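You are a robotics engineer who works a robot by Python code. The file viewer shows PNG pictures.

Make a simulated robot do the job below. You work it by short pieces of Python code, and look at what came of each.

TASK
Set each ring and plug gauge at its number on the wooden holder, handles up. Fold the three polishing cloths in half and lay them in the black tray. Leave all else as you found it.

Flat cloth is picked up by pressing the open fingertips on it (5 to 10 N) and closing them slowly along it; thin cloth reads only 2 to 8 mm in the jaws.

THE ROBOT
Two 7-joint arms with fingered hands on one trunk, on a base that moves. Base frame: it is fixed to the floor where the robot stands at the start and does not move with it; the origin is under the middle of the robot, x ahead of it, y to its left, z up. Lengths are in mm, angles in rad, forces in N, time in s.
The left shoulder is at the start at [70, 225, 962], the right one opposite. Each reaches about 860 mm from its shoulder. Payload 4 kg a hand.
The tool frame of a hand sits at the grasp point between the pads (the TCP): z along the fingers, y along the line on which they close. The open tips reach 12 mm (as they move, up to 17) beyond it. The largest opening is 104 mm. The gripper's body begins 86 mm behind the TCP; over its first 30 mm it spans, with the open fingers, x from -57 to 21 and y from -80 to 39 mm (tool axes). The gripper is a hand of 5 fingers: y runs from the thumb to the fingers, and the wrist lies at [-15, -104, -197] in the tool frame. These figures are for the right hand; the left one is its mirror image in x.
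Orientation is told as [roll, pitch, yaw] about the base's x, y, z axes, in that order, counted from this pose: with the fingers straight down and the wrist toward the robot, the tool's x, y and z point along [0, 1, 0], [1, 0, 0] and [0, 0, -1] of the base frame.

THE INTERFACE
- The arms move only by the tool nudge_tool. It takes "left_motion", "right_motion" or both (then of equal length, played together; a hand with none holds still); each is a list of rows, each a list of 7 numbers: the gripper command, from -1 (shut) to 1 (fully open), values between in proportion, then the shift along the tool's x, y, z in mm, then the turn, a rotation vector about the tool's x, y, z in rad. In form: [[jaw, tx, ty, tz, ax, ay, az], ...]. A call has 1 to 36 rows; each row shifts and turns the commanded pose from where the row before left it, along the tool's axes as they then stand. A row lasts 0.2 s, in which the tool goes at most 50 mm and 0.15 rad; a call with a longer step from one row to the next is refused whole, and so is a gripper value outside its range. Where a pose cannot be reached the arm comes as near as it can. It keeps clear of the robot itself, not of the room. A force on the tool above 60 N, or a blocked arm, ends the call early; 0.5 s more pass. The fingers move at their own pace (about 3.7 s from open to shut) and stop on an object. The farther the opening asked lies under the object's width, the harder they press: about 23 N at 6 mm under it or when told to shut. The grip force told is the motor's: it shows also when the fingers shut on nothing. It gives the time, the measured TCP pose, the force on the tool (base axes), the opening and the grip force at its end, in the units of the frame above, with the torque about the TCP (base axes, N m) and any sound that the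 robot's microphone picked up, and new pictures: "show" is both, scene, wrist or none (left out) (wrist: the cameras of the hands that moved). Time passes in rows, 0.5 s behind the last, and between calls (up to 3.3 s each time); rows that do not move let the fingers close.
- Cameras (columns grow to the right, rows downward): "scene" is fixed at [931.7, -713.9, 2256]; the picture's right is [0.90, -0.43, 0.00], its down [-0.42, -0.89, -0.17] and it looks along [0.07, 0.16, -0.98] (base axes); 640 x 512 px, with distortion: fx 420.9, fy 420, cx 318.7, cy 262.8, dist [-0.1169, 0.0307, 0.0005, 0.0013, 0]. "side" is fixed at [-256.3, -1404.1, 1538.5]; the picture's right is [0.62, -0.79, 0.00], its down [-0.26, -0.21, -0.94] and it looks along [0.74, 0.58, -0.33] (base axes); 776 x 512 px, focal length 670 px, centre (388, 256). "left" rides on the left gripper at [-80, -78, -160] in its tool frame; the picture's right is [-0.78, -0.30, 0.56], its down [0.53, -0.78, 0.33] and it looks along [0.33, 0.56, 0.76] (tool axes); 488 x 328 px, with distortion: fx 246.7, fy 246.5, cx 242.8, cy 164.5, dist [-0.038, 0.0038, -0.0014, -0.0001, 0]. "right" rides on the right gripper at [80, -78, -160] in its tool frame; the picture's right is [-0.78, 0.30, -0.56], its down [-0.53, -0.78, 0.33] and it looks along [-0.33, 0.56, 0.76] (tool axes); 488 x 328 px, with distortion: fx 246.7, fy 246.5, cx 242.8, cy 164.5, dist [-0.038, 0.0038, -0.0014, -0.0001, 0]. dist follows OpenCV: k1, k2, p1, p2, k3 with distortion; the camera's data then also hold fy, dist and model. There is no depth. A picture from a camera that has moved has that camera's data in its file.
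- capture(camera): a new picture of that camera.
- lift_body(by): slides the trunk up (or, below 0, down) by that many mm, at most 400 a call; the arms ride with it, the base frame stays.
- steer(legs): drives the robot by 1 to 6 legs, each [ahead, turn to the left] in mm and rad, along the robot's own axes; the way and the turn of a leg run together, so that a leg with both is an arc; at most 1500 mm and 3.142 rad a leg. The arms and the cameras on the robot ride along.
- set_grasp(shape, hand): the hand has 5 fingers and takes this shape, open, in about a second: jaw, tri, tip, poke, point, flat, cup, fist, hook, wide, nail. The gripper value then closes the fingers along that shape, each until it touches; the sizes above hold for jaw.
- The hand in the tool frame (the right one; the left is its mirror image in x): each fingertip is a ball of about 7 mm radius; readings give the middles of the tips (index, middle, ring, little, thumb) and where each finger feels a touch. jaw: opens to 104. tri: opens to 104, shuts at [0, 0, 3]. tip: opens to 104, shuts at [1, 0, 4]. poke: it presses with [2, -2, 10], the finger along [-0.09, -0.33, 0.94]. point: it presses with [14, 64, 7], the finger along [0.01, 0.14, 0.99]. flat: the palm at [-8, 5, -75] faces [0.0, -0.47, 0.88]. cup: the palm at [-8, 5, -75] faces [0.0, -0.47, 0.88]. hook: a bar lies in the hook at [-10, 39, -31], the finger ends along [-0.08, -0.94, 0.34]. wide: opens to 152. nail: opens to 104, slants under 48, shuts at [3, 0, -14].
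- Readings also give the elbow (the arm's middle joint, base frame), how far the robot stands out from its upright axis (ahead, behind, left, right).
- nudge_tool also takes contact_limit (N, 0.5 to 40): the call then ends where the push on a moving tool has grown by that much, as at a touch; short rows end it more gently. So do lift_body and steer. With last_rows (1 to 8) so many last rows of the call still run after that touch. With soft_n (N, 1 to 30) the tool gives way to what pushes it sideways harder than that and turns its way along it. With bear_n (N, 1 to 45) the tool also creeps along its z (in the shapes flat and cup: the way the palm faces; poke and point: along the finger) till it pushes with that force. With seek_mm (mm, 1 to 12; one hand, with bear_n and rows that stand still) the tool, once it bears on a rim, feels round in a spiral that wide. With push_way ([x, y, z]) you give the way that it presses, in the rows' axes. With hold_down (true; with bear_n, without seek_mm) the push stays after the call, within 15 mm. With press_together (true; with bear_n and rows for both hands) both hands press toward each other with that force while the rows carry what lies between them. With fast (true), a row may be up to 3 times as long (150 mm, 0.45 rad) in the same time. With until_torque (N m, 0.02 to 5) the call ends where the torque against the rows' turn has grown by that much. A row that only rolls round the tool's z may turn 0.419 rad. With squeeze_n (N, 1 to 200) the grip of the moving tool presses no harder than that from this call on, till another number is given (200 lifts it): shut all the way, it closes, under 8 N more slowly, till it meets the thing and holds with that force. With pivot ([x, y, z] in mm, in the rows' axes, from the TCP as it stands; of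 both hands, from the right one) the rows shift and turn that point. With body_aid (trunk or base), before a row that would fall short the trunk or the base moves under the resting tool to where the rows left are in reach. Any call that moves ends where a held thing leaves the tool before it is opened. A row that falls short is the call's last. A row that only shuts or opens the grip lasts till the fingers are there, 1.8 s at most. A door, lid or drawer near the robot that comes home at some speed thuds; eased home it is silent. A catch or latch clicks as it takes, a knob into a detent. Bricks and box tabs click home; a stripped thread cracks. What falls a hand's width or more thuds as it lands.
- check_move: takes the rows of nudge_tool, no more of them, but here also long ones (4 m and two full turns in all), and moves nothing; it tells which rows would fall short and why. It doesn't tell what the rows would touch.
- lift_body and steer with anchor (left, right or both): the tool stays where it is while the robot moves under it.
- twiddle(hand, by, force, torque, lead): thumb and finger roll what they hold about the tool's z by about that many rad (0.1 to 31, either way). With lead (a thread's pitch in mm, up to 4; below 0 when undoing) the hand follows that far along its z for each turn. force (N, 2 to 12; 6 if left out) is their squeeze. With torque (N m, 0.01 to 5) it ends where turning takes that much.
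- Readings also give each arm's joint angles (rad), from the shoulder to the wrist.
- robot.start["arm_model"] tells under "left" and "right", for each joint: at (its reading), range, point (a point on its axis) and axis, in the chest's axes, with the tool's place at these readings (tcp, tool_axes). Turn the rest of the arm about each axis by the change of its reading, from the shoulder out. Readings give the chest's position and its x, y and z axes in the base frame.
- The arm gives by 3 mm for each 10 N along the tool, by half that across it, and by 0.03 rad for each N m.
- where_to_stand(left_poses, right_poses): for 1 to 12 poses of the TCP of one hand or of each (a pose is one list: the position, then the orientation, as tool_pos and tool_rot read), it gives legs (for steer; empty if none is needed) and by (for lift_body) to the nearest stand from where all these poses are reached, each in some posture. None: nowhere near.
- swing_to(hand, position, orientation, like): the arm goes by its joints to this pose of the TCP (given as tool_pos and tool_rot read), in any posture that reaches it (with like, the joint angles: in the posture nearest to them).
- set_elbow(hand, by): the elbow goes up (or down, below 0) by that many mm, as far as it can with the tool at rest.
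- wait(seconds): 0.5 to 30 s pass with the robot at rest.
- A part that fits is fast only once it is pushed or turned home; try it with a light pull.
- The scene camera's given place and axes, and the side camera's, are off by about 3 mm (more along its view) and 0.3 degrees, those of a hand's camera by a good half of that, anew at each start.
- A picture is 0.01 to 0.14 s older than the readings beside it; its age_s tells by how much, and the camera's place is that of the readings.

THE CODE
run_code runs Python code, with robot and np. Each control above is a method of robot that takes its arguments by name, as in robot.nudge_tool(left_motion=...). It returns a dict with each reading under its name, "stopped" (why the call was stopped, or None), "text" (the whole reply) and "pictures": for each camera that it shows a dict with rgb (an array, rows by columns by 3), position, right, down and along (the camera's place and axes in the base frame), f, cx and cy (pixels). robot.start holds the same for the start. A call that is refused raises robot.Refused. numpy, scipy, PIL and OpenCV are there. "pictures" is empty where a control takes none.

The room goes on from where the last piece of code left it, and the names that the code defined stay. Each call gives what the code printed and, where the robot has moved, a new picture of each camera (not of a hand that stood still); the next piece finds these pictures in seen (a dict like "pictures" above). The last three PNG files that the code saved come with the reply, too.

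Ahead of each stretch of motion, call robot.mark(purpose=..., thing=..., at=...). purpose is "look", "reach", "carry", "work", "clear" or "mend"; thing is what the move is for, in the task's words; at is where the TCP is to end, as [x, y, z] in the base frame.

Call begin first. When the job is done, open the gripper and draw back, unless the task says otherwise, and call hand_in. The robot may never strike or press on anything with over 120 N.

Request:
begin()

```text
The code runs in /workdir/runs/start0.
time: 0.0
left_tool_pos: [491.3, 161.0, 962.1]
left_tool_rot: [0.0, 0.0, 0.0]
left_ft_force: [0.0, 0.0, 0.0]
left_wrist_torque: [0.0, 0.0, 0.0]
left_finger_gap: 103.7
left_grip_force: 0.1
left_shape: jaw
left_fingertips: [[-5.7, 57.7, 3.2], [11.7, 59.7, 3.5], [28.1, 59.8, 0.0], [42.7, 57.2, -18.4], [-1.1, -59.1, 1.7]]
left_joint angles: [1.908, 0.81, -1.3, 2.012, 1.396, -1.7, 1.162]
left_elbow: [296.0, 451.0, 1046.0]
right_tool_pos: [498.3, -290.0, 973.4]
right_tool_rot: [0.0, 0.002, 0.0]
right_ft_force: [0.0, 0.0, 0.0]
right_wrist_torque: [0.0, 0.0, 0.0]
right_finger_gap: 103.7
right_grip_force: 0.0
right_shape: jaw
right_fingertips: [[5.9, 57.9, 2.9], [-10.9, 58.9, 4.5], [-27.5, 59.4, -0.5], [-42.6, 57.1, -19.2], [0.3, -59.4, 2.3]]
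right_joint angles: [1.752, 1.091, -1.086, 1.944, 1.401, -1.71, 0.791]
right_elbow: [234.0, -510.0, 1001.0]
trunk travel left (down, up): [-457.0, 483.0]
robot x, y, heading: [0.2, -0.8, 0.0]
stands out: [580.0, 270.0, 520.0, 590.0]
chest position: [0.2, -0.0, 961.5]
chest axes: [[1.0, 0.0, -0.0002], [0.0, 1.0, 0.0], [0.0002, 0.0, 1.0]]
at 0 s; pictures: scene, right, left, side
```

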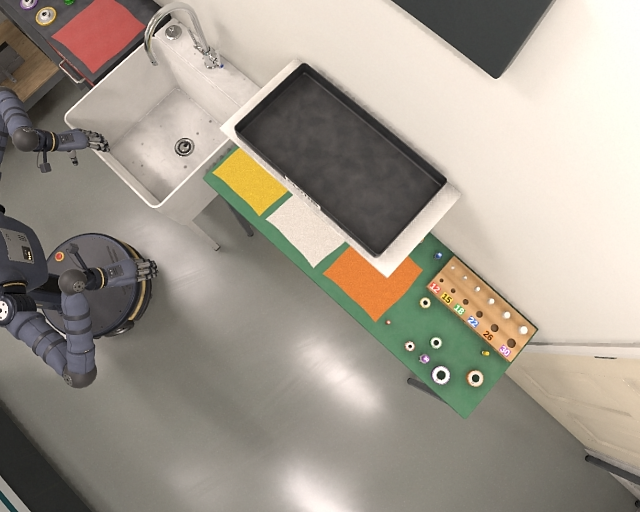

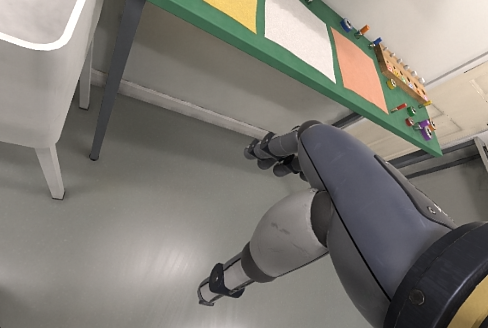

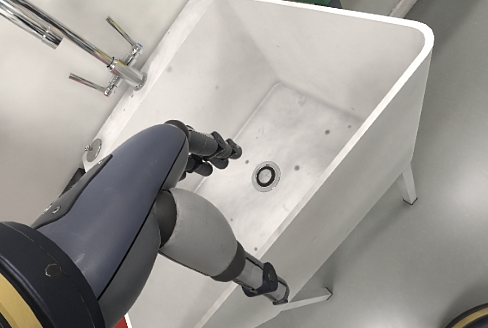

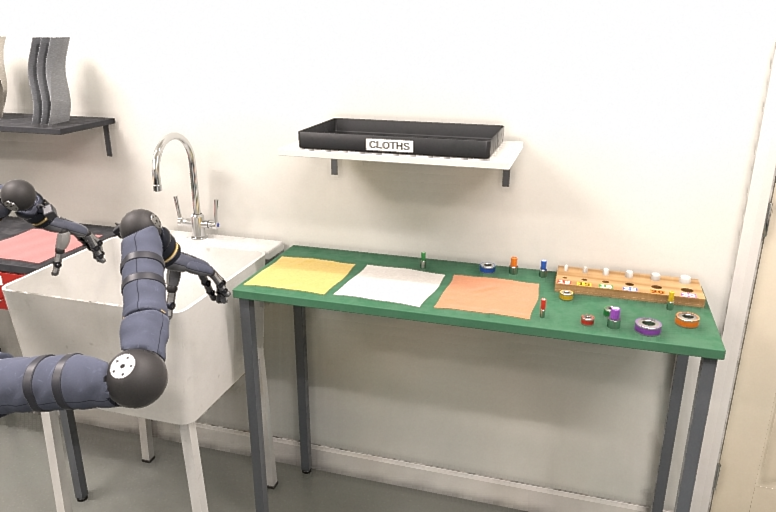

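```python
from PIL import Image
import cv2, json
print(robot.start.keys())
P=robot.start['pictures']
for k,v in P.items():
    print(k,{a:(b if a!='rgb' else b.shape) for a,b in v.items()})
def zoom(img,box,s,name):
    im=Image.fromarray(img).crop(box); im=im.resize((im.width*s,im.height*s),Image.BICUBIC); im.save(name)
zoom(P['scene']['rgb'],(370,230,550,430),6,'a.png')
zoom(P['side']['rgb'],(400,235,740,365),4,'b.png')
zoom(P['scene']['rgb'],(190,40,480,340),4,'c.png')
print(json.dumps(robot.start['arm_model'],default=str))
```

```text
dict_keys(['stopped', 'text', 'time', 'left_tool_pos', 'left_tool_rot', 'left_ft_force', 'left_wrist_torque', 'left_finger_gap', 'left_grip_force', 'left_shape', 'left_fingertips', 'left_joint angles', 'left_elbow', 'right_tool_pos', 'right_tool_rot', 'right_ft_force', 'right_wrist_torque', 'right_finger_gap', 'right_grip_force', 'right_shape', 'right_fingertips', 'right_joint angles', 'right_elbow', 'trunk travel left (down, up)', 'robot x, y, heading', 'stands out', 'chest position', 'chest axes', 'pictures', 'arm_model'])
scene {'position': array([ 931.7, -713.9, 2256. ]), 'right': array([ 0.9025, -0.4307,  0.    ]), 'down': array([-0.4242, -0.8887, -0.174 ]), 'along': array([ 0.075 ,  0.1571, -0.9847]), 'f': 420.9, 'cx': 318.7, 'cy': 262.8, 'fy': 420.0, 'dist': array([-0.1169,  0.0307,  0.0005,  0.0013,  0.    ]), 'model': 'radial', 'age_s': 0.08, 'rgb': (512, 640, 3)}
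right {'position': array([ 421.3, -209.7, 1133.1]), 'right': array([ 0.2967, -0.7759,  0.5567]), 'down': array([-0.7767, -0.5352, -0.3319]), 'along': array([ 0.5556, -0.334 , -0.7616]), 'f': 246.7, 'cx': 242.8, 'cy': 164.5, 'fy': 246.5, 'dist': array([-0.038 ,  0.0038, -0.0014, -0.0001,  0.    ]), 'model': 'radial', 'age_s': 0.032, 'rgb': (328, 488, 3)}
left {'position': array([ 414. ,   80.8, 1123.1]), 'right': array([-0.2945, -0.776 , -0.5577]), 'down': array([-0.7773,  0.534 , -0.3326]), 'along': array([ 0.5559,  0.3355, -0.7605]), 'f': 246.7, 'cx': 242.8, 'cy': 164.5, 'fy': 246.5, 'dist': array([-0.038 ,  0.0038, -0.0014, -0.0001,  0.    ]), 'model': 'radial', 'age_s': 0.033, 'rgb': (328, 488, 3)}
side {'position': array([ -256.3, -1404.1,  1538.5]), 'right': array([ 0.6192, -0.7852,  0.    ]), 'down': array([-0.2621, -0.2067, -0.9426]), 'along': array([ 0.7402,  0.5837, -0.3338]), 'f': 669.6, 'cx': 388.0, 'cy': 256.0, 'age_s': 0.089, 'rgb': (512, 776, 3)}
{"left": {"at": [1.90712, 0.80983, -1.30079, 2.01219, 1.39609, -1.69925, 1.16291], "range": [[-1.15192, 2.96706], [-0.40143, 2.56563], [-2.56563, 2.56563], [0.03491, 2.51327], [-2.86234, 2.86234], [-2.00713, 2.00713], [-3.00197, 3.00197]], "point": [[69.8, 155.0, 0.1], [69.8, 225.0, 0.1], [134.3, 296.7, 22.6], [296.1, 450.7, 84.8], [336.3, 367.8, 126.7], [386.5, 175.9, 198.1], [419.6, 176.0, 154.2]], "axis": [[0.0, -1.0, 0.0], [-0.3301, 0.0, 0.9439], [-0.651, -0.7241, -0.2276], [0.5005, -0.184, -0.8459], [-0.2379, 0.9103, -0.3388], [-0.7328, -0.3971, -0.5526], [-0.6018, -0.0008, 0.7986]], "slides": [false, false, false, false, false, false, false], "tcp": [490.9, 161.1, 0.8], "tool_axes": [[-0.0009, 1.0, 0.0004], [1.0, 0.0009, 0.0], [0.0, 0.0004, -1.0]]}, "right": {"at": [1.75214, 1.09066, -1.0849, 1.94447, 1.40098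, -1.71025, 0.79046], "range": [[-1.15192, 2.96706], [-0.40143, 2.56563], [-2.56563, 2.56563], [0.03491, 2.51327], [-2.86234, 2.86234], [-2.00713, 2.00713], [-3.00197, 3.00197]], "point": [[69.8, -155.0, 0.1], [69.8, -225.0, 0.1], [114.8, -312.8, 8.3], [233.5, -509.5, 39.6], [294.0, -453.2, 98.1], [393.9, -304.7, 209.6], [426.9, -304.8, 165.6]], "axis": [[0.0, -1.0, 0.0], [0.1806, 0.0, -0.9836], [0.4544, -0.8869, 0.0835], [-0.5671, -0.2157, 0.7949], [0.4737, 0.704, 0.5291], [0.5682, -0.7033, 0.4272], [0.6005, -0.0005, -0.7996]], "slides": [false, false, false, false, false, false, false], "tcp": [498.0, -289.9, 12.2], "tool_axes": [[0.0001, 1.0, -0.0006], [1.0, -0.0001, -0.0016], [-0.0016, -0.0006, -1.0]]}}
at 0 s; pictures: a.png, b.png, c.png
```

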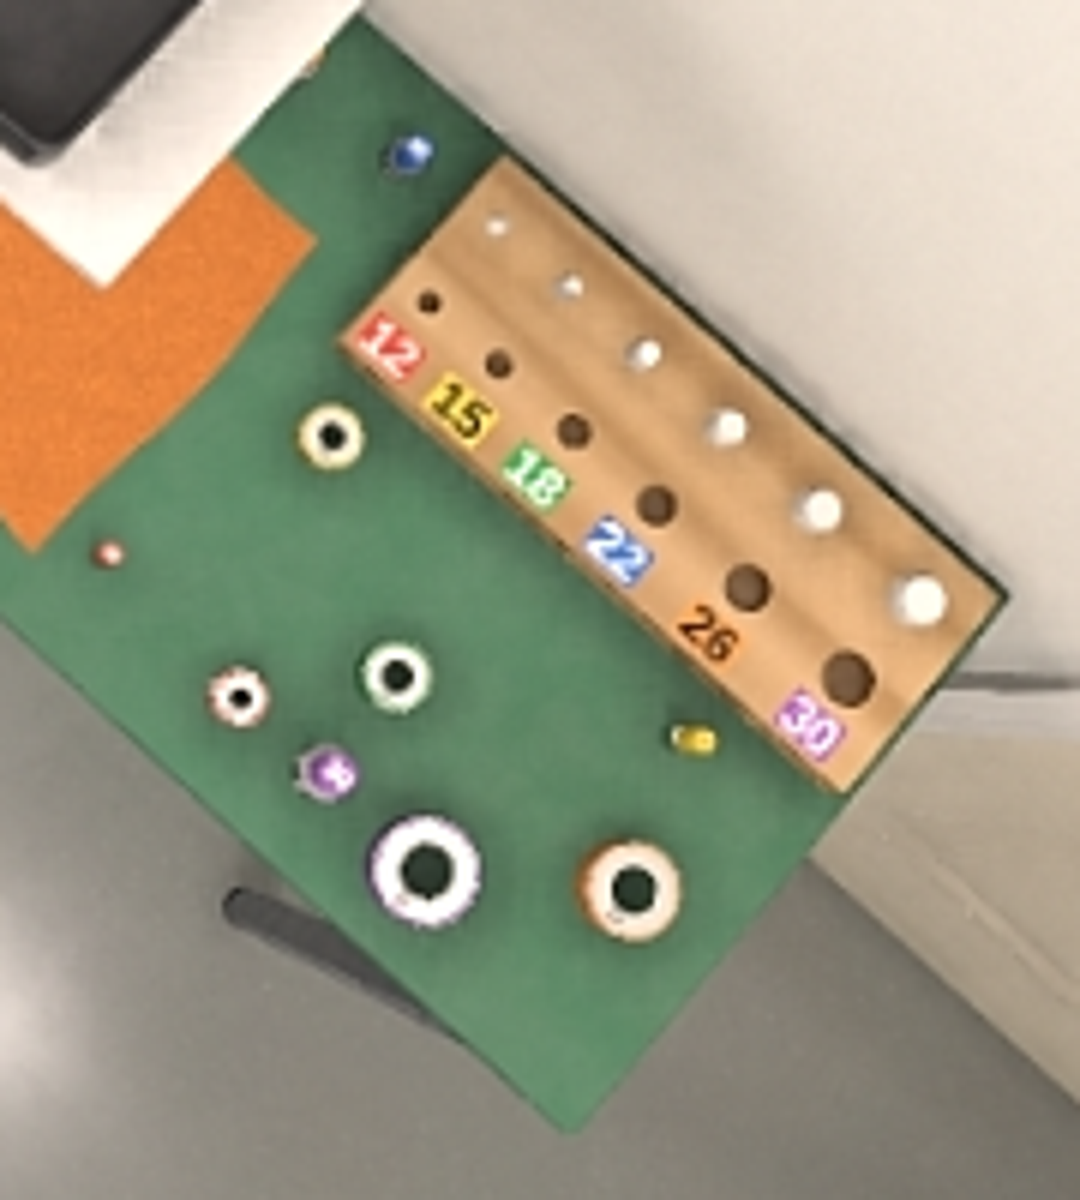

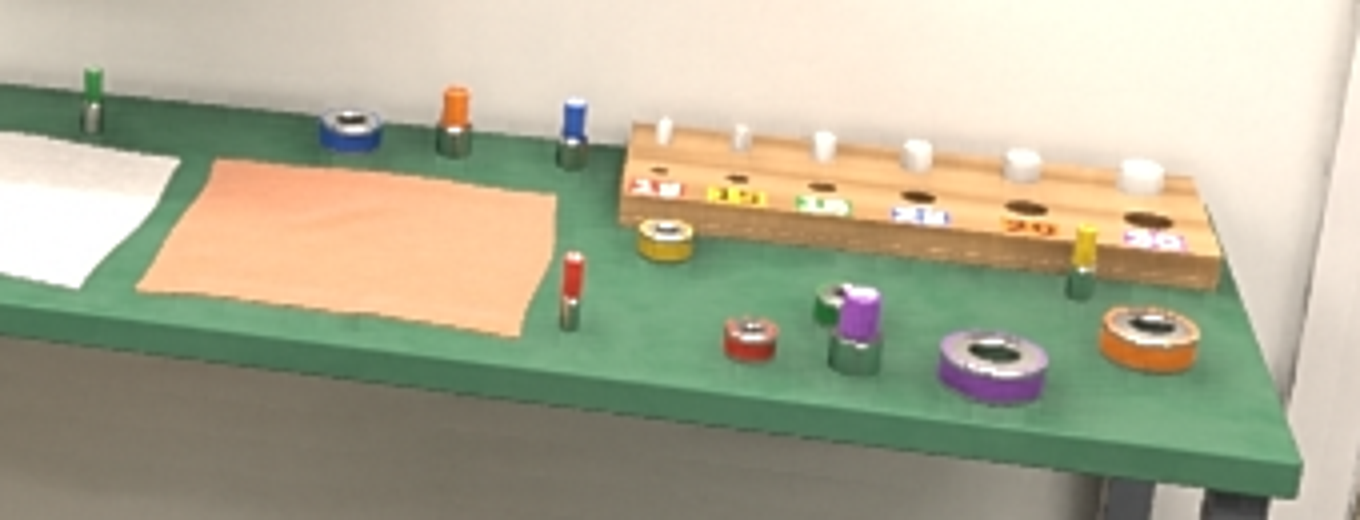

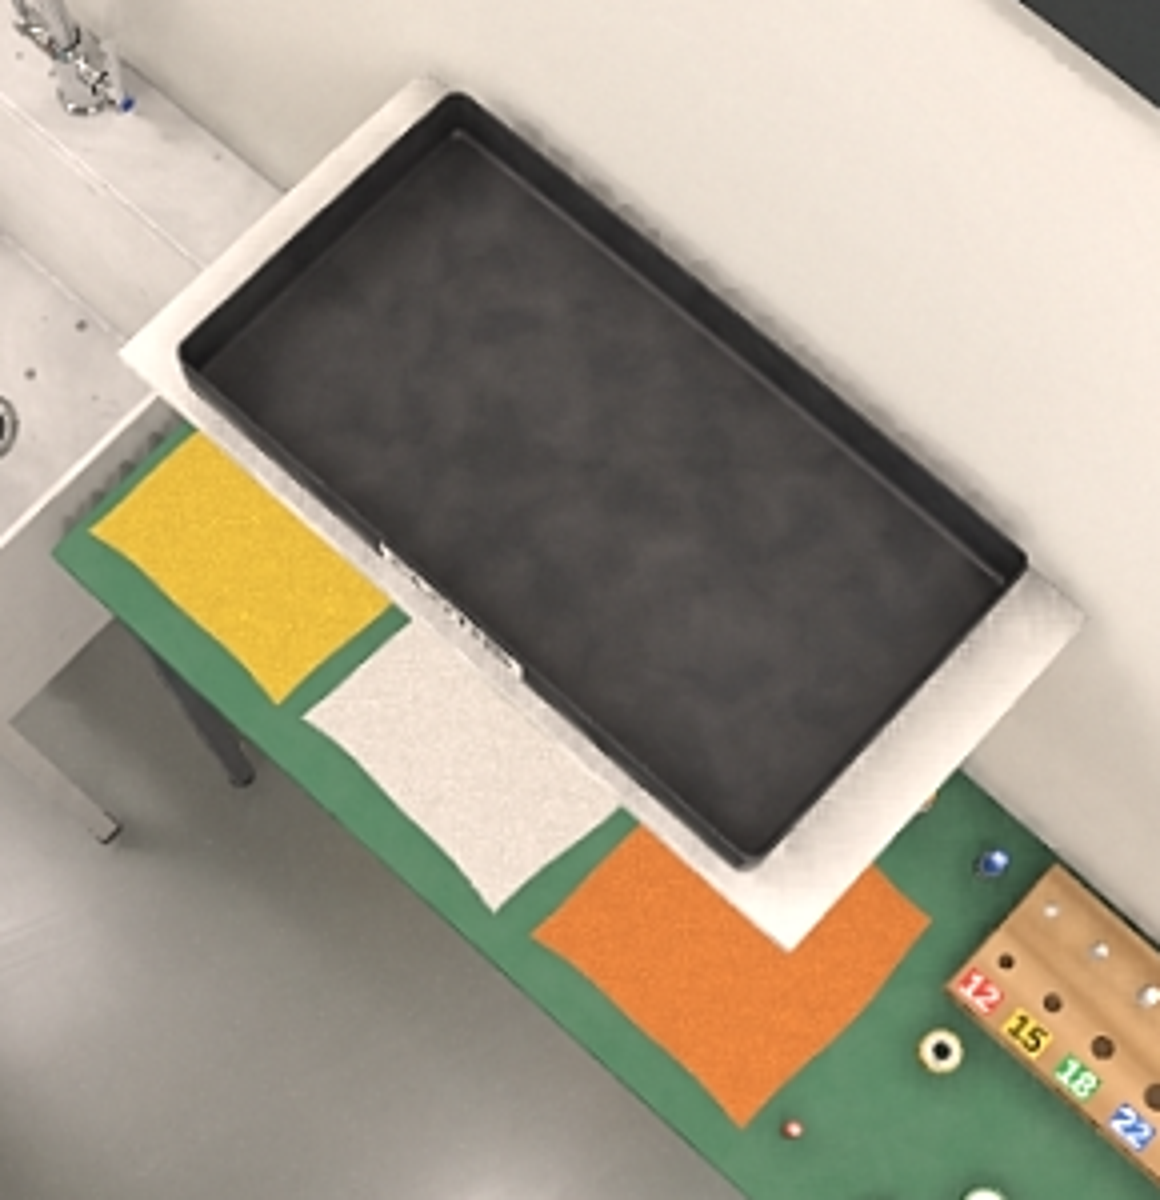

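```python
from scipy.spatial.transform import Rotation as Rot
from scipy.optimize import least_squares
np.set_printoptions(precision=2,suppress=True,linewidth=160)
def Kof(c): return np.array([[c['f'],0,c['cx']],[0,c.get('fy',c['f']),c['cy']],[0,0,1.]])
def Dof(c): return np.array(c.get('dist',np.zeros(5)),float)
def Rof(c):
    M=np.array([c['right'],c['down'],c['along']],float)
    U,_,Vt=np.linalg.svd(M); return U@Vt
def ray(c,uv):
    p=cv2.undistortPointsIter(np.array(uv,float).reshape(-1,1,2),Kof(c),Dof(c),None,None,(3,100,1e-10)).reshape(-1,2)
    d=np.c_[p,np.ones(len(p))]@Rof(c)
    d/=np.linalg.norm(d,axis=1)[:,None]
    return d if np.ndim(uv)>1 else d[0]
def proj(c,X):
    X=np.array(X,float); Xc=(X.reshape(-1,3)-c['position'])@Rof(c).T
    uv,_=cv2.projectPoints(Xc,np.zeros(3),np.zeros(3),Kof(c),Dof(c))
    uv=uv.reshape(-1,2)
    return uv if X.ndim>1 else uv[0]
def onz(c,uv,z):
    d=ray(c,uv); o=np.array(c['position'])
    t=(z-o[2])/d[...,2]
    return o+d*np.asarray(t)[...,None]
def tri(obs):
    A=np.zeros((3,3));b=np.zeros(3)
    for c,uv in obs:
        d=ray(c,uv);M=np.eye(3)-np.outer(d,d);A+=M;b+=M@c['position']
    X=np.linalg.solve(A,b)
    return X,[np.round(proj(c,X)-uv,1) for c,uv in obs]
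def avgcap(cam,n=8):
    ims=[]
    for i in range(n):
        r=robot.capture(camera=cam); c=r['pictures'][cam]; ims.append(c['rgb'].astype(float))
    c=dict(c); c['rgb']=np.clip(np.mean(ims,0),0,255).astype(np.uint8); return c
def zoomg(img,box,s,name=None,step=10):
    from PIL import ImageDraw
    im=Image.fromarray(img).crop(box); im=im.resize((im.width*s,im.height*s),Image.BICUBIC)
    d=ImageDraw.Draw(im)
    for x in range((box[0]//step+1)*step,box[2],step):
        X=(x-box[0]+.5)*s; d.line([(X,0),(X,8)],fill=(255,0,0)); d.text((X+2,8),str(x),fill=(255,0,0))
    for y in range((box[1]//step+1)*step,box[3],step):
        Y=(y-box[1]+.5)*s; d.line([(0,Y),(8,Y)],fill=(255,0,0)); d.text((10,Y-5),str(y),fill=(255,0,0))
    if name: im.save(name)
    return im
SC0=avgcap('scene'); SD0=avgcap('side')
def za(x,y): return (370+x/6-.5,230+y/6-.5)
def zb(x,y): return (400+x/4-.5,235+y/4-.5)
def zc(x,y): return (190+x/4-.5,40+y/4-.5)
pairs={'tbl_fr':(za(570,1136),zb(1302,462)),
'tbl_fl':(zc(52,552),(233,291)),
'hold_fl':(za(338,340),zb(620,195)),'hold_fr':(za(843,795),zb(1220,256)),'hold_br':(za(1006,597),zb(1194,178)),'hold_bl':(za(505,155),zb(632,122)),
'h12':(za(429,302),zb(659,171)),'h30':(za(848,678),zb(1148,220)),'p30':(za(922,600),zb(1142,165)),'p12':(za(497,226),zb(665,120)),
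'or_fr':(zc(742,1128),zb(520,336)),'or_fl':(zc(531,935),zb(136,290)),'or_br':(zc(932,918),zb(556,196)),
'ring30':(za(427,870),zb(994,353)),'ring26':(za(633,890),zb(1152,326)),'ring12':(za(240,697),zb(751,327)),'ring15':(za(332,436),zb(666,229)),
'shelf_fr':(zc(790,950),(511,168)),'shelf_fl':(zc(118,353),(280,154)),'shelf_br':(zc(1087,617),(523,141)),
'tray_fl':(zc(180,352),(299,131)),'tray_fr':(zc(748,868),(489,141)),'tray_br':(zc(1027,560),(503,126)),'tray_bl':(zc(457,92),(335,119))}
for k,(a,b) in pairs.items():
    X,e=tri([(SC0,a),(SD0,b)]); print(k,X,e)
zoomg(SD0['rgb'],(220,100,540,330),4,'a.png',20)
zoomg(SD0['rgb'],(460,240,730,350),5,'b.png',10)
```

```text
tbl_fr [ 1246.35 -1166.1    847.45] [array([0.5, 0.5]), array([-1. ,  0.2])]
tbl_fl [799.63 -31.66 844.77] [array([1. , 0.5]), array([-1.4, -0.5])]
hold_fl [1326.37 -720.52  871.  ] [array([0.6, 0.5]), array([-1.,  0.])]
hold_fr [ 1462.87 -1065.69   872.08] [array([0.3, 0.2]), array([-0.5,  0.1])]
hold_br [ 1602.38 -1013.88   869.29] [array([0.3, 0.2]), array([-0.5,  0.1])]
hold_bl [1461.32 -667.92  871.97] [array([0.3, 0.2]), array([-0.5,  0. ])]
h12 [1382.33 -723.5   871.8 ] [array([0.5, 0.4]), array([-0.8,  0. ])]
h30 [ 1496.88 -1011.92   871.81] [array([0.5, 0.4]), array([-0.8,  0.1])]
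p30 [1548.89 -990.6   889.22] [array([0.6, 0.5]), array([-1. ,  0.2])]
p12 [1431.64 -703.17  890.02] [array([0.7, 0.5]), array([-1. ,  0.1])]
or_fr [1123.28 -751.74  850.3 ] [array([0.7, 0.5]), array([-1.1, -0. ])]
or_fl [1035.28 -529.35  850.78] [array([0.6, 0.4]), array([-0.9, -0.1])]
or_br [1350.13 -663.62  848.73] [array([0.7, 0.5]), array([-1.,  0.])]
ring30 [1236.51 -998.32  868.64] [array([0.5, 0.4]), array([-0.9,  0.1])]
ring26 [ 1334.1  -1059.46   868.02] [array([0.6, 0.5]), array([-1. ,  0.2])]
ring12 [1187.38 -870.68  866.84] [array([0.5, 0.4]), array([-0.9,  0.1])]
ring15 [1299.24 -766.21  866.98] [array([0.6, 0.4]), array([-0.9,  0. ])]
shelf_fr [1154.21 -657.76 1204.42] [array([1.6, 1.1]), array([-2.1,  0. ])]
shelf_fl [ 932.16  -96.96 1208.06] [array([2.7, 1.5]), array([-3. , -1.2])]
shelf_br [1428.38 -546.55 1219.63] [array([1.3, 0.8]), array([-1.4,  0.1])]
tray_fl [ 965.57 -144.22 1266.32] [array([1. , 0.5]), array([-1. , -0.4])]
tray_fr [1140.62 -604.38 1264.86] [array([1.1, 0.7]), array([-1.3, -0. ])]
tray_br [1391.61 -503.05 1261.28] [array([0.9, 0.6]), array([-1.,  0.])]
tray_bl [1209.67  -44.74 1261.88] [array([1.2, 0.7]), array([-1.2, -0.4])]
at 0 s; pictures: a.png, b.png
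```

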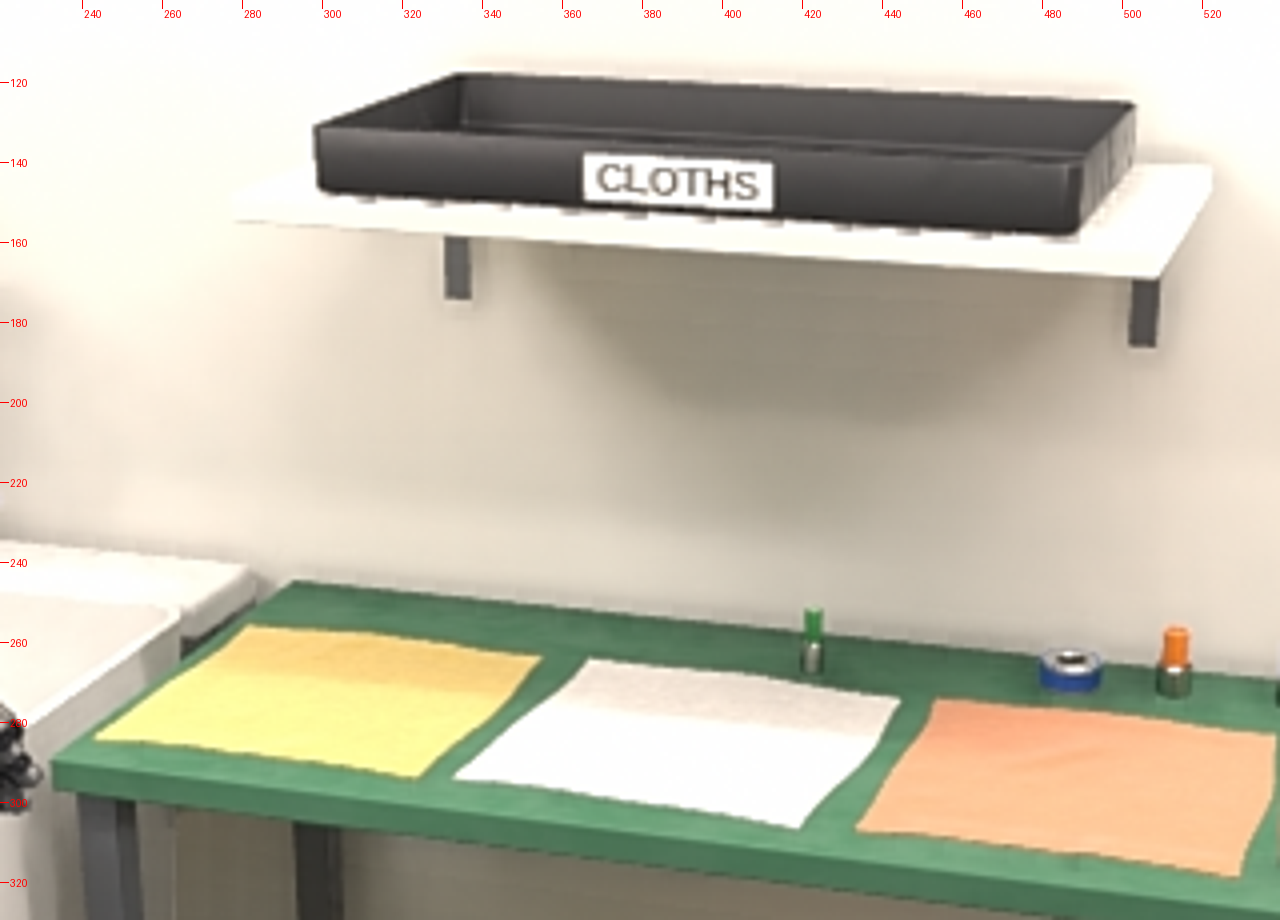

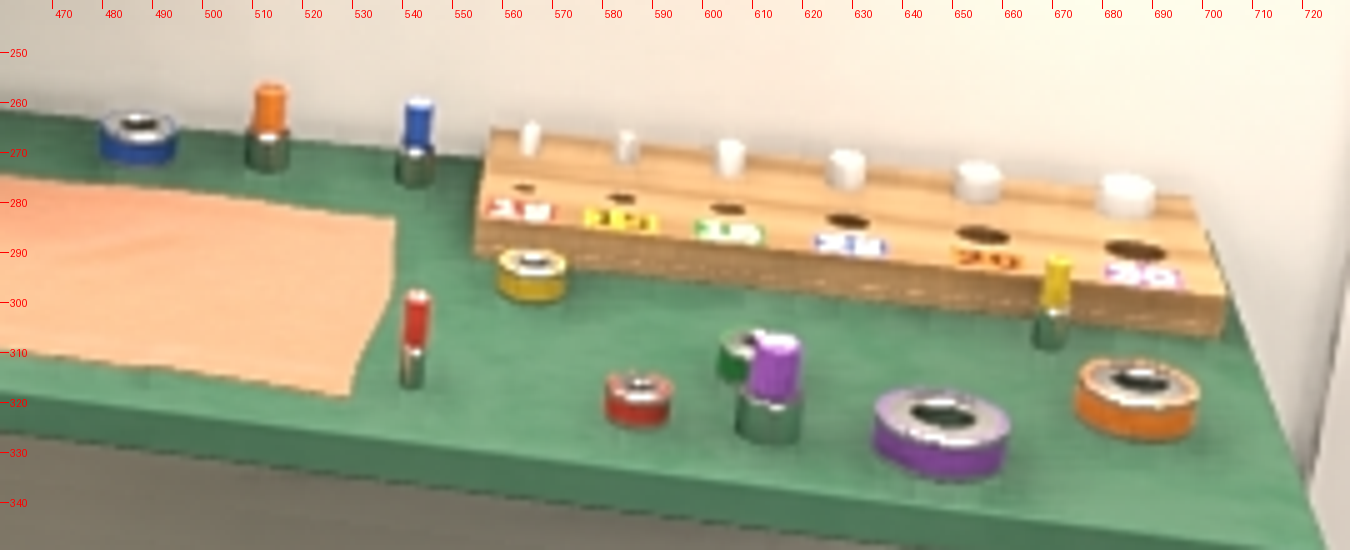

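```python
O=np.array([799.6,-31.7,0]); d=np.array([1246.35-799.63,-1166.1+31.66,0]); U=d/np.linalg.norm(d); V=np.array([-U[1],U[0],0]); Z=np.array([0,0,1.])
HEAD=np.arctan2(V[1],V[0]); print(U,V,HEAD)
TB=np.array([U,V,Z])
def toT(X): return (np.array(X,float)-O)@TB.T
def toB(p): return np.array(p,float)@TB+O
for k,(a,b) in pairs.items():
    X,e=tri([(SC0,a),(SD0,b)]); print(k,toT(X))
def rect(c,z,u0,u1,v0,v1,s=2,name=None,grid=50):
    us=np.arange(u0,u1,1/s)+.5/s; vs=np.arange(v1,v0,-1/s)-.5/s
    uu,vv=np.meshgrid(us,vs); X=toB(np.stack([uu.ravel(),vv.ravel(),np.full(uu.size,z)],1))
    Xc=(X-c['position'])@Rof(c).T; x=Xc[:,0]/Xc[:,2]; y=Xc[:,1]/Xc[:,2]; D=Dof(c); r2=x*x+y*y
    k=1+D[0]*r2+D[1]*r2**2+D[4]*r2**3
    xd=x*k+2*D[2]*x*y+D[3]*(r2+2*x*x); yd=y*k+D[2]*(r2+2*y*y)+2*D[3]*x*y
    mx=c['f']*xd+c['cx']; my=c.get('fy',c['f'])*yd+c['cy']; bad=(Xc[:,2]<1)|(r2>3); mx[bad]=-10
    im=cv2.remap(c['rgb'],mx.reshape(uu.shape).astype(np.float32),my.reshape(uu.shape).astype(np.float32),cv2.INTER_CUBIC)
    if grid:
        for u in range(int(np.ceil(u0/grid))*grid,int(u1),grid):
            x=int((u-u0)*s); cv2.line(im,(x,0),(x,8),(255,0,0),1); cv2.putText(im,str(u),(x+2,20),0,.4,(255,0,0),1)
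            for v in range(int(np.ceil(v0/grid))*grid,int(v1),grid):
                y=int((v1-v)*s); cv2.drawMarker(im,(x,y),(255,0,255),cv2.MARKER_CROSS,5,1)
        for v in range(int(np.ceil(v0/grid))*grid,int(v1),grid):
            y=int((v1-v)*s); cv2.line(im,(0,y),(8,y),(255,0,0),1); cv2.putText(im,str(v),(10,y+4),0,.4,(255,0,0),1)
    if name: Image.fromarray(im).save(name)
    return im
rect(SC0,869,740,1260,-20,440,2.5,'a.png')
rect(SD0,848,-30,1260,-30,450,1.2,'b.png')
rect(SC0,0,-600,1900,-1500,500,0.5,'c.png',200)
# things behind, from the side camera
for k,uv in {'gplug':(422.3,266),'bring':(487,269.5),'oplug':(512.7,272.2),'bplug':(542.3,275.2),'backL':(292.5,244),'back2':(460,261.5),'back3':(555,270.5)}.items():
    print(k,toT(onz(SD0,uv,848)))
# dark thing on the wall
for uv in [(497,77),(392,0),(554,0)]:
    for vv in (400,300):
        dd=ray(SC0,uv)@TB.T; o=toT(SC0['position']); print(uv,vv,o+dd*(vv-o[1])/dd[1])
print(toT([0,0,0]),toT(SC0['position']),toT(SD0['position']))
```

```text
[ 0.37 -0.93  0.  ] [0.93 0.37 0.  ] 0.3751329998862732
tbl_fr [1219.2     0.04  847.45]
tbl_fl [ -0.02   0.04 844.77]
hold_fl [833.92 237.76 871.  ]
hold_fr [1205.1   238.29  872.08]
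hold_br [1208.02  387.09  869.29]
hold_bl [834.43 382.59 871.97]
h12 [857.2  288.74 871.8 ]
h30 [1167.54  289.64  871.81]
p30 [1166.76  345.85  889.22]
p12 [856.35 342.06 890.02]
or_fr [788.56  37.35 850.3 ]
or_fl [549.4   36.96 850.78]
or_br [789.69 280.71 848.73]
ring30 [1059.48   52.36  868.64]
ring26 [1152.13  120.76  868.02]
ring12 [922.71  53.42 866.84]
ring15 [866.5  195.78 866.98]
shelf_fr [ 712.46  100.57 1204.42]
shelf_fl [ 109.29   99.43 1208.06]
shelf_br [ 709.43  396.41 1219.63]
tray_fl [ 165.51  113.2  1266.32]
tray_fr [ 657.8   107.48 1264.86]
tray_br [ 655.48  378.14 1261.28]
tray_bl [ 162.39  376.78 1261.88]
gplug [450.6  326.04 848.  ]
bring [638.79 352.02 848.  ]
oplug [713.38 351.38 848.  ]
bplug [797.27 351.55 848.  ]
backL [ -3.65 404.1  848.  ]
back2 [550.13 396.81 848.  ]
back3 [829.62 400.9  848.  ]
(497, 77) 400 [ 609.86  400.   1629.84]
(497, 77) 300 [ 623.76  300.   1748.64]
(392, 0) 400 [ 372.95  400.   1623.48]
(392, 0) 300 [ 431.81  300.   1743.49]
(554, 0) 400 [ 615.34  400.   1810.46]
(554, 0) 300 [ 628.21  300.   1894.99]
[-322.47 -732.38    0.  ] [ 683.16 -127.04 2256.  ] [  890.08 -1485.31  1538.5 ]
at 0 s; pictures: a.png, b.png, c.png
```

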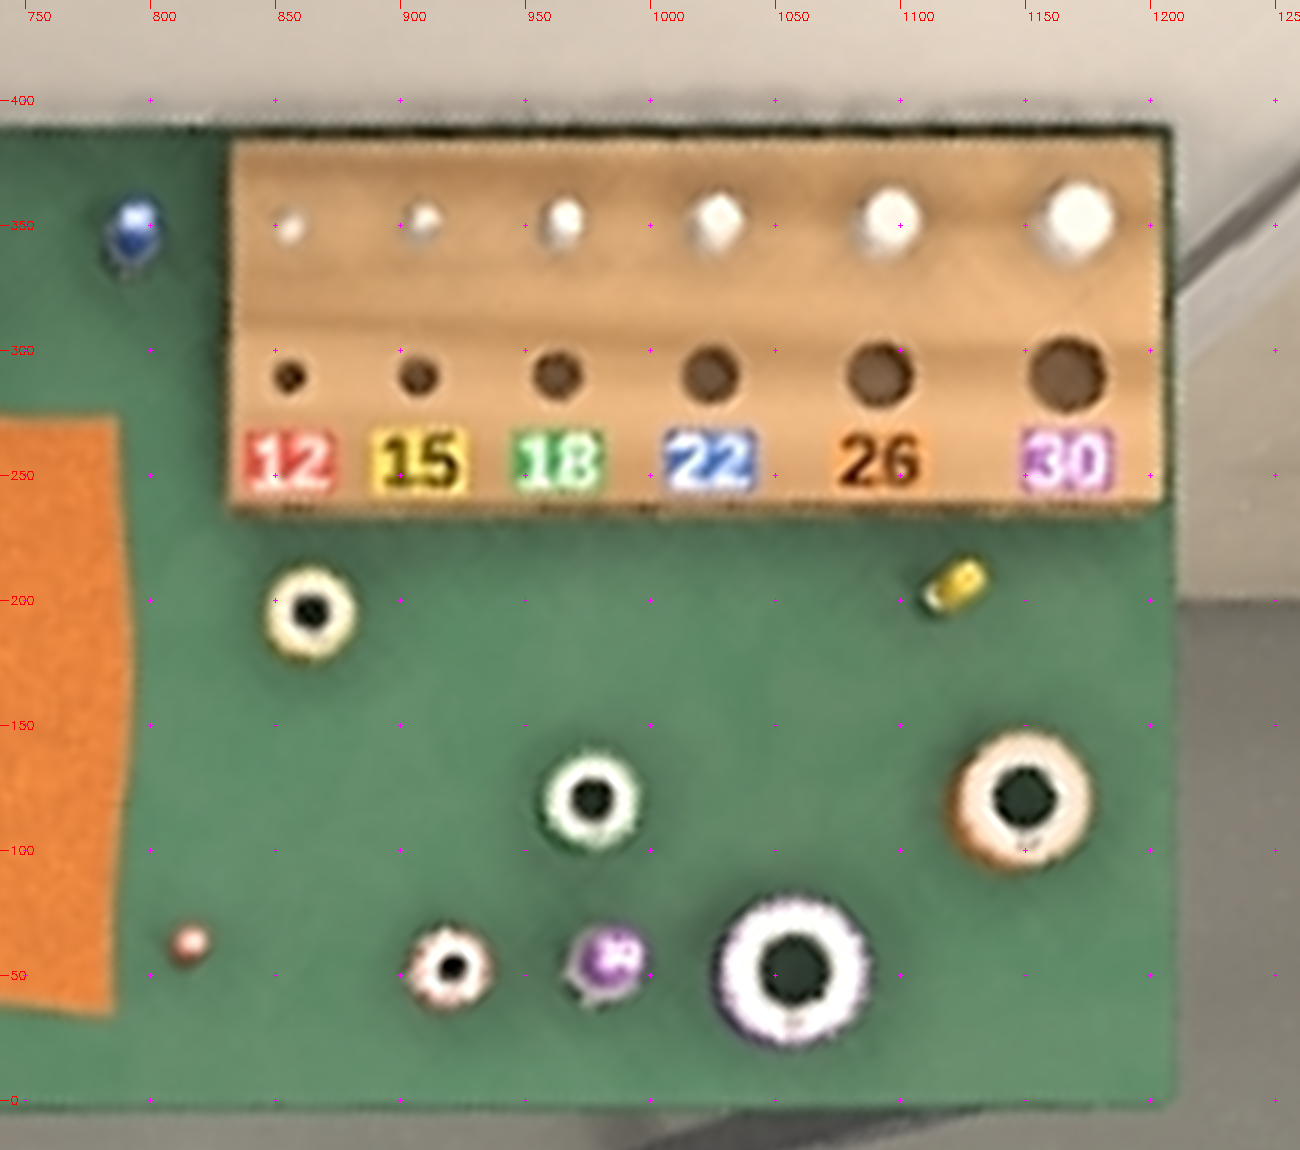

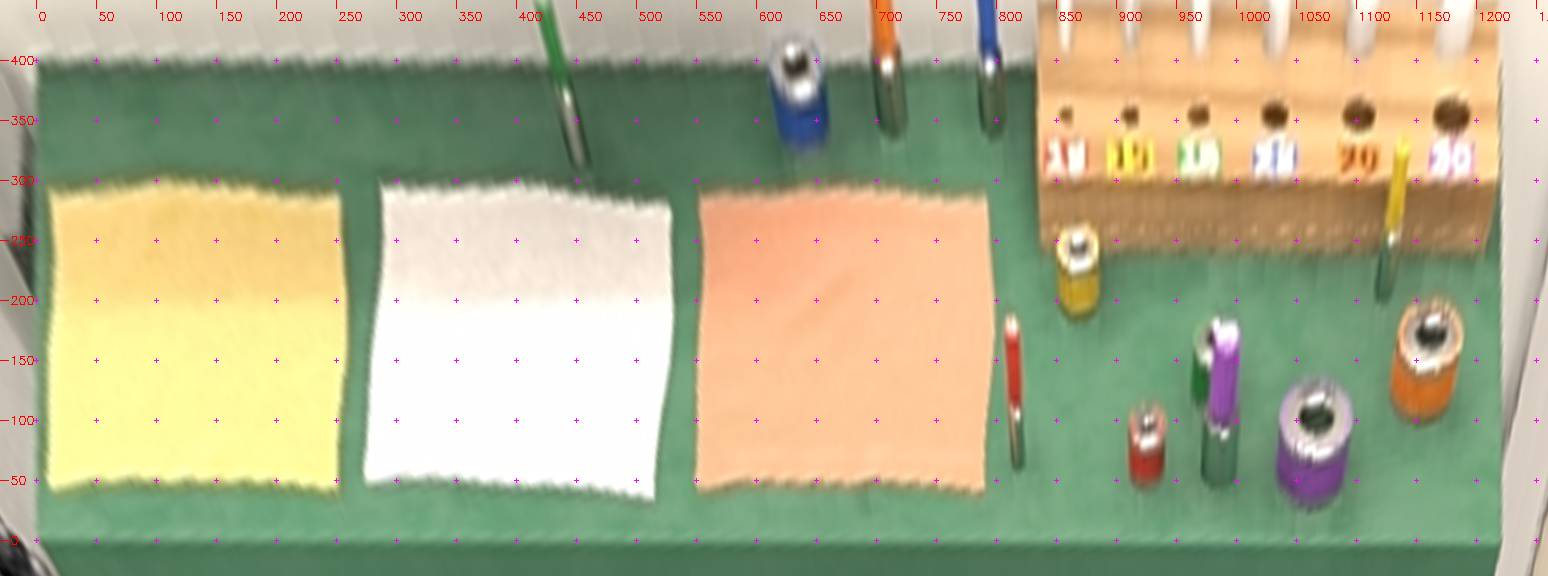

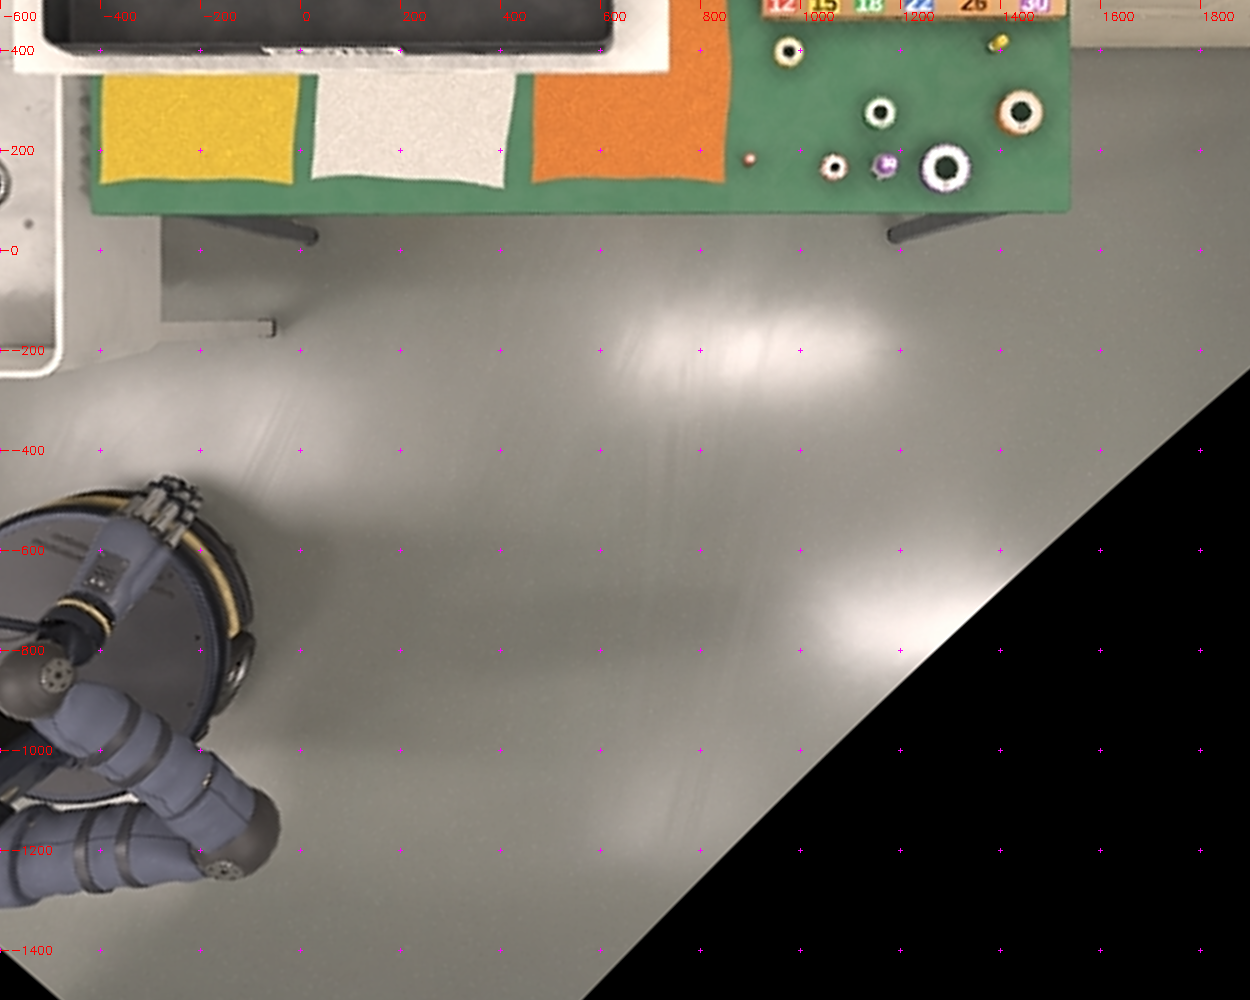

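```python
AM=robot.start['arm_model']
R0=np.array([[0,1,0],[1,0,0],[0,0,-1.]])   # columns: tool x,y,z at zero orientation
def rpy2R(r): return Rot.from_euler('xyz',r).as_matrix()@R0
def R2rpy(R): return Rot.from_matrix(R@R0.T).as_euler('xyz')
def fk(h,q):
    m=AM[h]; R=np.eye(3); t=np.zeros(3); pts=[];axs=[]
    for i in range(7):
        p=np.array(m['point'][i]);a=np.array(m['axis'][i]);a=a/np.linalg.norm(a)
        pts.append(R@p+t);axs.append(R@a)
        Ri=Rot.from_rotvec(a*(q[i]-m['at'][i])).as_matrix()
        t=t+R@(p-Ri@p); R=R@Ri
    Rt=np.array(m['tool_axes']).T
    return R@np.array(m['tcp'])+t,R@Rt,np.array(pts),np.array(axs)
def ik(h,p,R,q0,it=60):
    q=np.array(q0,float); rg=np.array(AM[h]['range']); mid=rg.mean(1); hw=(rg[:,1]-rg[:,0])/2
    for k in range(it):
        pc,Rc,pts,axs=fk(h,q)
        e=np.r_[(p-pc)/300,Rot.from_matrix(R@Rc.T).as_rotvec()]
        if np.abs(e).max()<3e-4: break
        J=np.r_[np.cross(axs,pc-pts).T/300,axs.T]
        dq=J.T@np.linalg.solve(J@J.T+1e-3*np.eye(6),e)
        s=np.abs(dq).max()
        if s>.25: dq*=.25/s
        q=np.clip(q+dq,rg[:,0]+.03,rg[:,1]-.03)
    pc,Rc,pts,axs=fk(h,q)
    return q,np.linalg.norm(p-pc),np.min(np.minimum(q-rg[:,0],rg[:,1]-q)),pts
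for h in('left','right'):
    p,R,pts,_=fk(h,AM[h]['at']); print(h,np.linalg.norm(pts[3]-pts[1]),np.linalg.norm(pts[5]-pts[3]))
def stand_eval(h,ub,vb,zc,tgts,hd=0):
    Rz=Rot.from_euler('z',hd).as_matrix()
    for name,(u,v,z,yaw) in tgts.items():
        p=Rz.T@np.array([v-vb,-(u-ub),z-zc]); R=rpy2R([0,0,yaw-hd])
        q,e,mg,pts=ik(h,p,R,AM[h]['at']); el=Rz@pts[3]
        print(f'{h[0]} {name:7s} err {e:5.1f} margin {mg:4.2f} q {q} elbow(u,v,z)',np.array([ub-el[1],vb+el[0],zc+el[2]]).round())
TR={'p30':(1167,344,885,-.5),'p26':(1092,344,885,-.4),'h30':(1167,290,900,0),'p12':(856,344,885,0),'r30':(1059,52,860,0),'r26':(1152,121,860,0),'r12':(922,53,860,0),'rplug':(815,60,895,0),'bplug':(797,351,895,0),'oplug':(713,351,895,0),'bring':(639,352,860,0),'gplug':(450,326,895,0.3)}
TL={'gplug':(450,326,895,0),'bring':(639,352,860,0),'oplug':(713,351,895,0),'p22':(1024,344,885,0),'h26':(1092,290,900,-.3),'h18':(962,290,900,0),'r12':(922,53,860,0)}
for ub,vb,zc in[(800,-290,1060),(680,-270,1060)]:
    print(ub,vb,zc); stand_eval('right',ub,vb,zc,TR); stand_eval('left',ub,vb,zc,TL)
zoomg(SD0['rgb'],(0,160,260,420),4,'a.png',20)
zoomg(SC0['rgb'],(0,80,220,400),4,'b.png',20)
```

```text
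left 330.64523284027547 310.68326314753415
right 330.60276768351474 310.7590706640757
800 -290 1060
r p30     err   0.0 margin 0.59 q [ 1.44  0.97 -1.31  1.59  0.92 -1.42  1.1 ] elbow(u,v,z) [1287.  -19. 1038.]
r p26     err   0.0 margin 0.55 q [ 1.45  0.87 -1.33  1.65  0.91 -1.46  1.16] elbow(u,v,z) [1264.    7. 1037.]
r h30     err   0.0 margin 0.74 q [ 1.39  1.2  -1.23  1.77  1.19 -1.2   0.59] elbow(u,v,z) [1326.  -84. 1042.]
r p12     err   0.0 margin 0.58 q [ 1.49  0.41 -1.4   1.55  0.92 -1.43  1.13] elbow(u,v,z) [1140.   89. 1040.]
r r30     err  99.5 margin 0.03 q [ 1.3   1.6  -1.32  2.48  0.95 -1.3   1.23] elbow(u,v,z) [1355. -210. 1062.]
r r26     err   0.0 margin 0.13 q [ 1.28  1.67 -1.31  2.38  1.1  -1.07  0.85] elbow(u,v,z) [1355. -230. 1068.]
r r12     err  58.8 margin 0.03 q [ 1.42  0.77 -1.45  2.48  0.91 -1.85  1.77] elbow(u,v,z) [1241.   28. 1026.]
r rplug   err   0.0 margin 0.06 q [ 1.59  0.3  -1.45  2.42  1.09 -1.95  1.99] elbow(u,v,z) [1104.  101. 1070.]
r bplug   err   0.0 margin 0.56 q [ 1.53  0.24 -1.41  1.41  0.92 -1.44  1.15] elbow(u,v,z) [1085.  105. 1050.]
r oplug   err   0.0 margin 0.40 q [ 1.56 -0.   -1.44  1.18  0.91 -1.43  1.18] elbow(u,v,z) [1005.  110. 1058.]
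r bring   err   0.0 margin 0.15 q [ 1.52 -0.25 -1.48  0.87  0.87 -1.34  1.17] elbow(u,v,z) [ 924.   94. 1045.]
r gplug   err 308.8 margin 0.03 q [ 1.63 -0.37 -1.51  0.2   1.11 -1.14  0.79] elbow(u,v,z) [ 887.   80. 1078.]
l gplug   err   0.1 margin 0.87 q [ 1.54  1.09 -1.43  1.65  1.21 -1.14  0.61] elbow(u,v,z) [ 291.  -51. 1058.]
l bring   err   0.0 margin 0.77 q [ 1.53  0.67 -1.52  1.62  1.   -1.23  1.03] elbow(u,v,z) [ 385.   50. 1050.]
l oplug   err   0.0 margin 0.67 q [ 1.6   0.49 -1.52  1.56  1.02 -1.33  1.12] elbow(u,v,z) [ 437.   80. 1071.]
l p22     err  86.8 margin 0.03 q [ 1.62 -0.37 -1.57  0.54  1.04 -1.28  1.12] elbow(u,v,z) [ 713.   80. 1075.]
l h26     err 116.9 margin 0.03 q [ 1.66 -0.37 -1.56  0.65  1.12 -1.21  0.97] elbow(u,v,z) [ 713.   79. 1086.]
l h18     err   0.0 margin 0.24 q [ 1.67 -0.16 -1.58  1.2   1.04 -1.45  1.39] elbow(u,v,z) [ 648.  101. 1092.]
l r12     err   0.1 margin 0.21 q [ 1.69 -0.14 -1.64  2.03  1.1  -1.8   2.13] elbow(u,v,z) [ 640.  102. 1097.]
680 -270 1060
r p30     err   0.0 margin 0.75 q [ 1.4   1.17 -1.27  1.48  1.02 -1.26  0.84] elbow(u,v,z) [1201.  -55. 1041.]
r p26     err   0.0 margin 0.70 q [ 1.41  1.11 -1.28  1.62  1.   -1.31  0.92] elbow(u,v,z) [1192.  -38. 1039.]
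r h30     err   0.0 margin 0.91 q [ 1.37  1.38 -1.22  1.59  1.4  -1.09  0.23] elbow(u,v,z) [1225. -119. 1050.]
r p12     err   0.0 margin 0.64 q [ 1.45  0.75 -1.34  1.75  0.97 -1.37  1.  ] elbow(u,v,z) [1115.   54. 1033.]
r r30     err  31.3 margin 0.03 q [ 1.35  2.06 -1.43  2.48  1.2  -0.91  0.66] elbow(u,v,z) [1206. -333. 1093.]
r r26     err   0.0 margin 0.36 q [ 1.33  1.91 -1.4   2.15  1.41 -0.86  0.33] elbow(u,v,z) [1223. -288. 1085.]
r r12     err 134.7 margin 0.03 q [ 1.3   1.62 -1.32  2.48  0.94 -1.35  1.29] elbow(u,v,z) [1236. -196. 1064.]
r rplug   err  70.0 margin 0.03 q [ 1.53  0.83 -1.34  2.48  1.11 -1.85  1.78] elbow(u,v,z) [1136.   36. 1055.]
r bplug   err   0.0 margin 0.58 q [ 1.49  0.59 -1.36  1.68  0.95 -1.43  1.07] elbow(u,v,z) [1072.   84. 1041.]
r oplug   err   0.0 margin 0.54 q [ 1.52  0.37 -1.4   1.57  0.92 -1.47  1.18] elbow(u,v,z) [1005.  114. 1047.]
r bring   err   0.0 margin 0.57 q [ 1.48  0.16 -1.46  1.41  0.86 -1.44  1.25] elbow(u,v,z) [ 940.  128. 1033.]
r gplug   err   0.1 margin 0.07 q [ 1.57 -0.33 -1.45  0.89  0.97 -1.28  0.97] elbow(u,v,z) [ 778.  105. 1064.]
l gplug   err   0.0 margin 0.69 q [ 1.57  0.92 -1.47  1.83  1.08 -1.28  0.96] elbow(u,v,z) [ 205.   16. 1061.]
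l bring   err   0.0 margin 0.67 q [ 1.56  0.4  -1.57  1.58  0.95 -1.34  1.25] elbow(u,v,z) [ 345.  112. 1057.]
l oplug   err   0.0 margin 0.59 q [ 1.63  0.19 -1.56  1.43  1.01 -1.4   1.28] elbow(u,v,z) [ 412.  127. 1081.]
l p22     err 257.2 margin 0.03 q [ 1.62 -0.37 -1.59  0.43  1.03 -1.35  1.23] elbow(u,v,z) [ 593.  100. 1076.]
l h26     err 298.8 margin 0.03 q [ 1.66 -0.37 -1.58  0.49  1.11 -1.25  1.06] elbow(u,v,z) [ 593.   99. 1088.]
l h18     err 130.5 margin 0.03 q [ 1.67 -0.37 -1.58  0.71  1.05 -1.42  1.32] elbow(u,v,z) [ 593.   99. 1090.]
l r12     err  57.3 margin 0.03 q [ 1.63 -0.37 -1.61  1.61  1.05 -1.82  2.03] elbow(u,v,z) [ 593.  100. 1077.]
at 0 s; pictures: a.png, b.png
```

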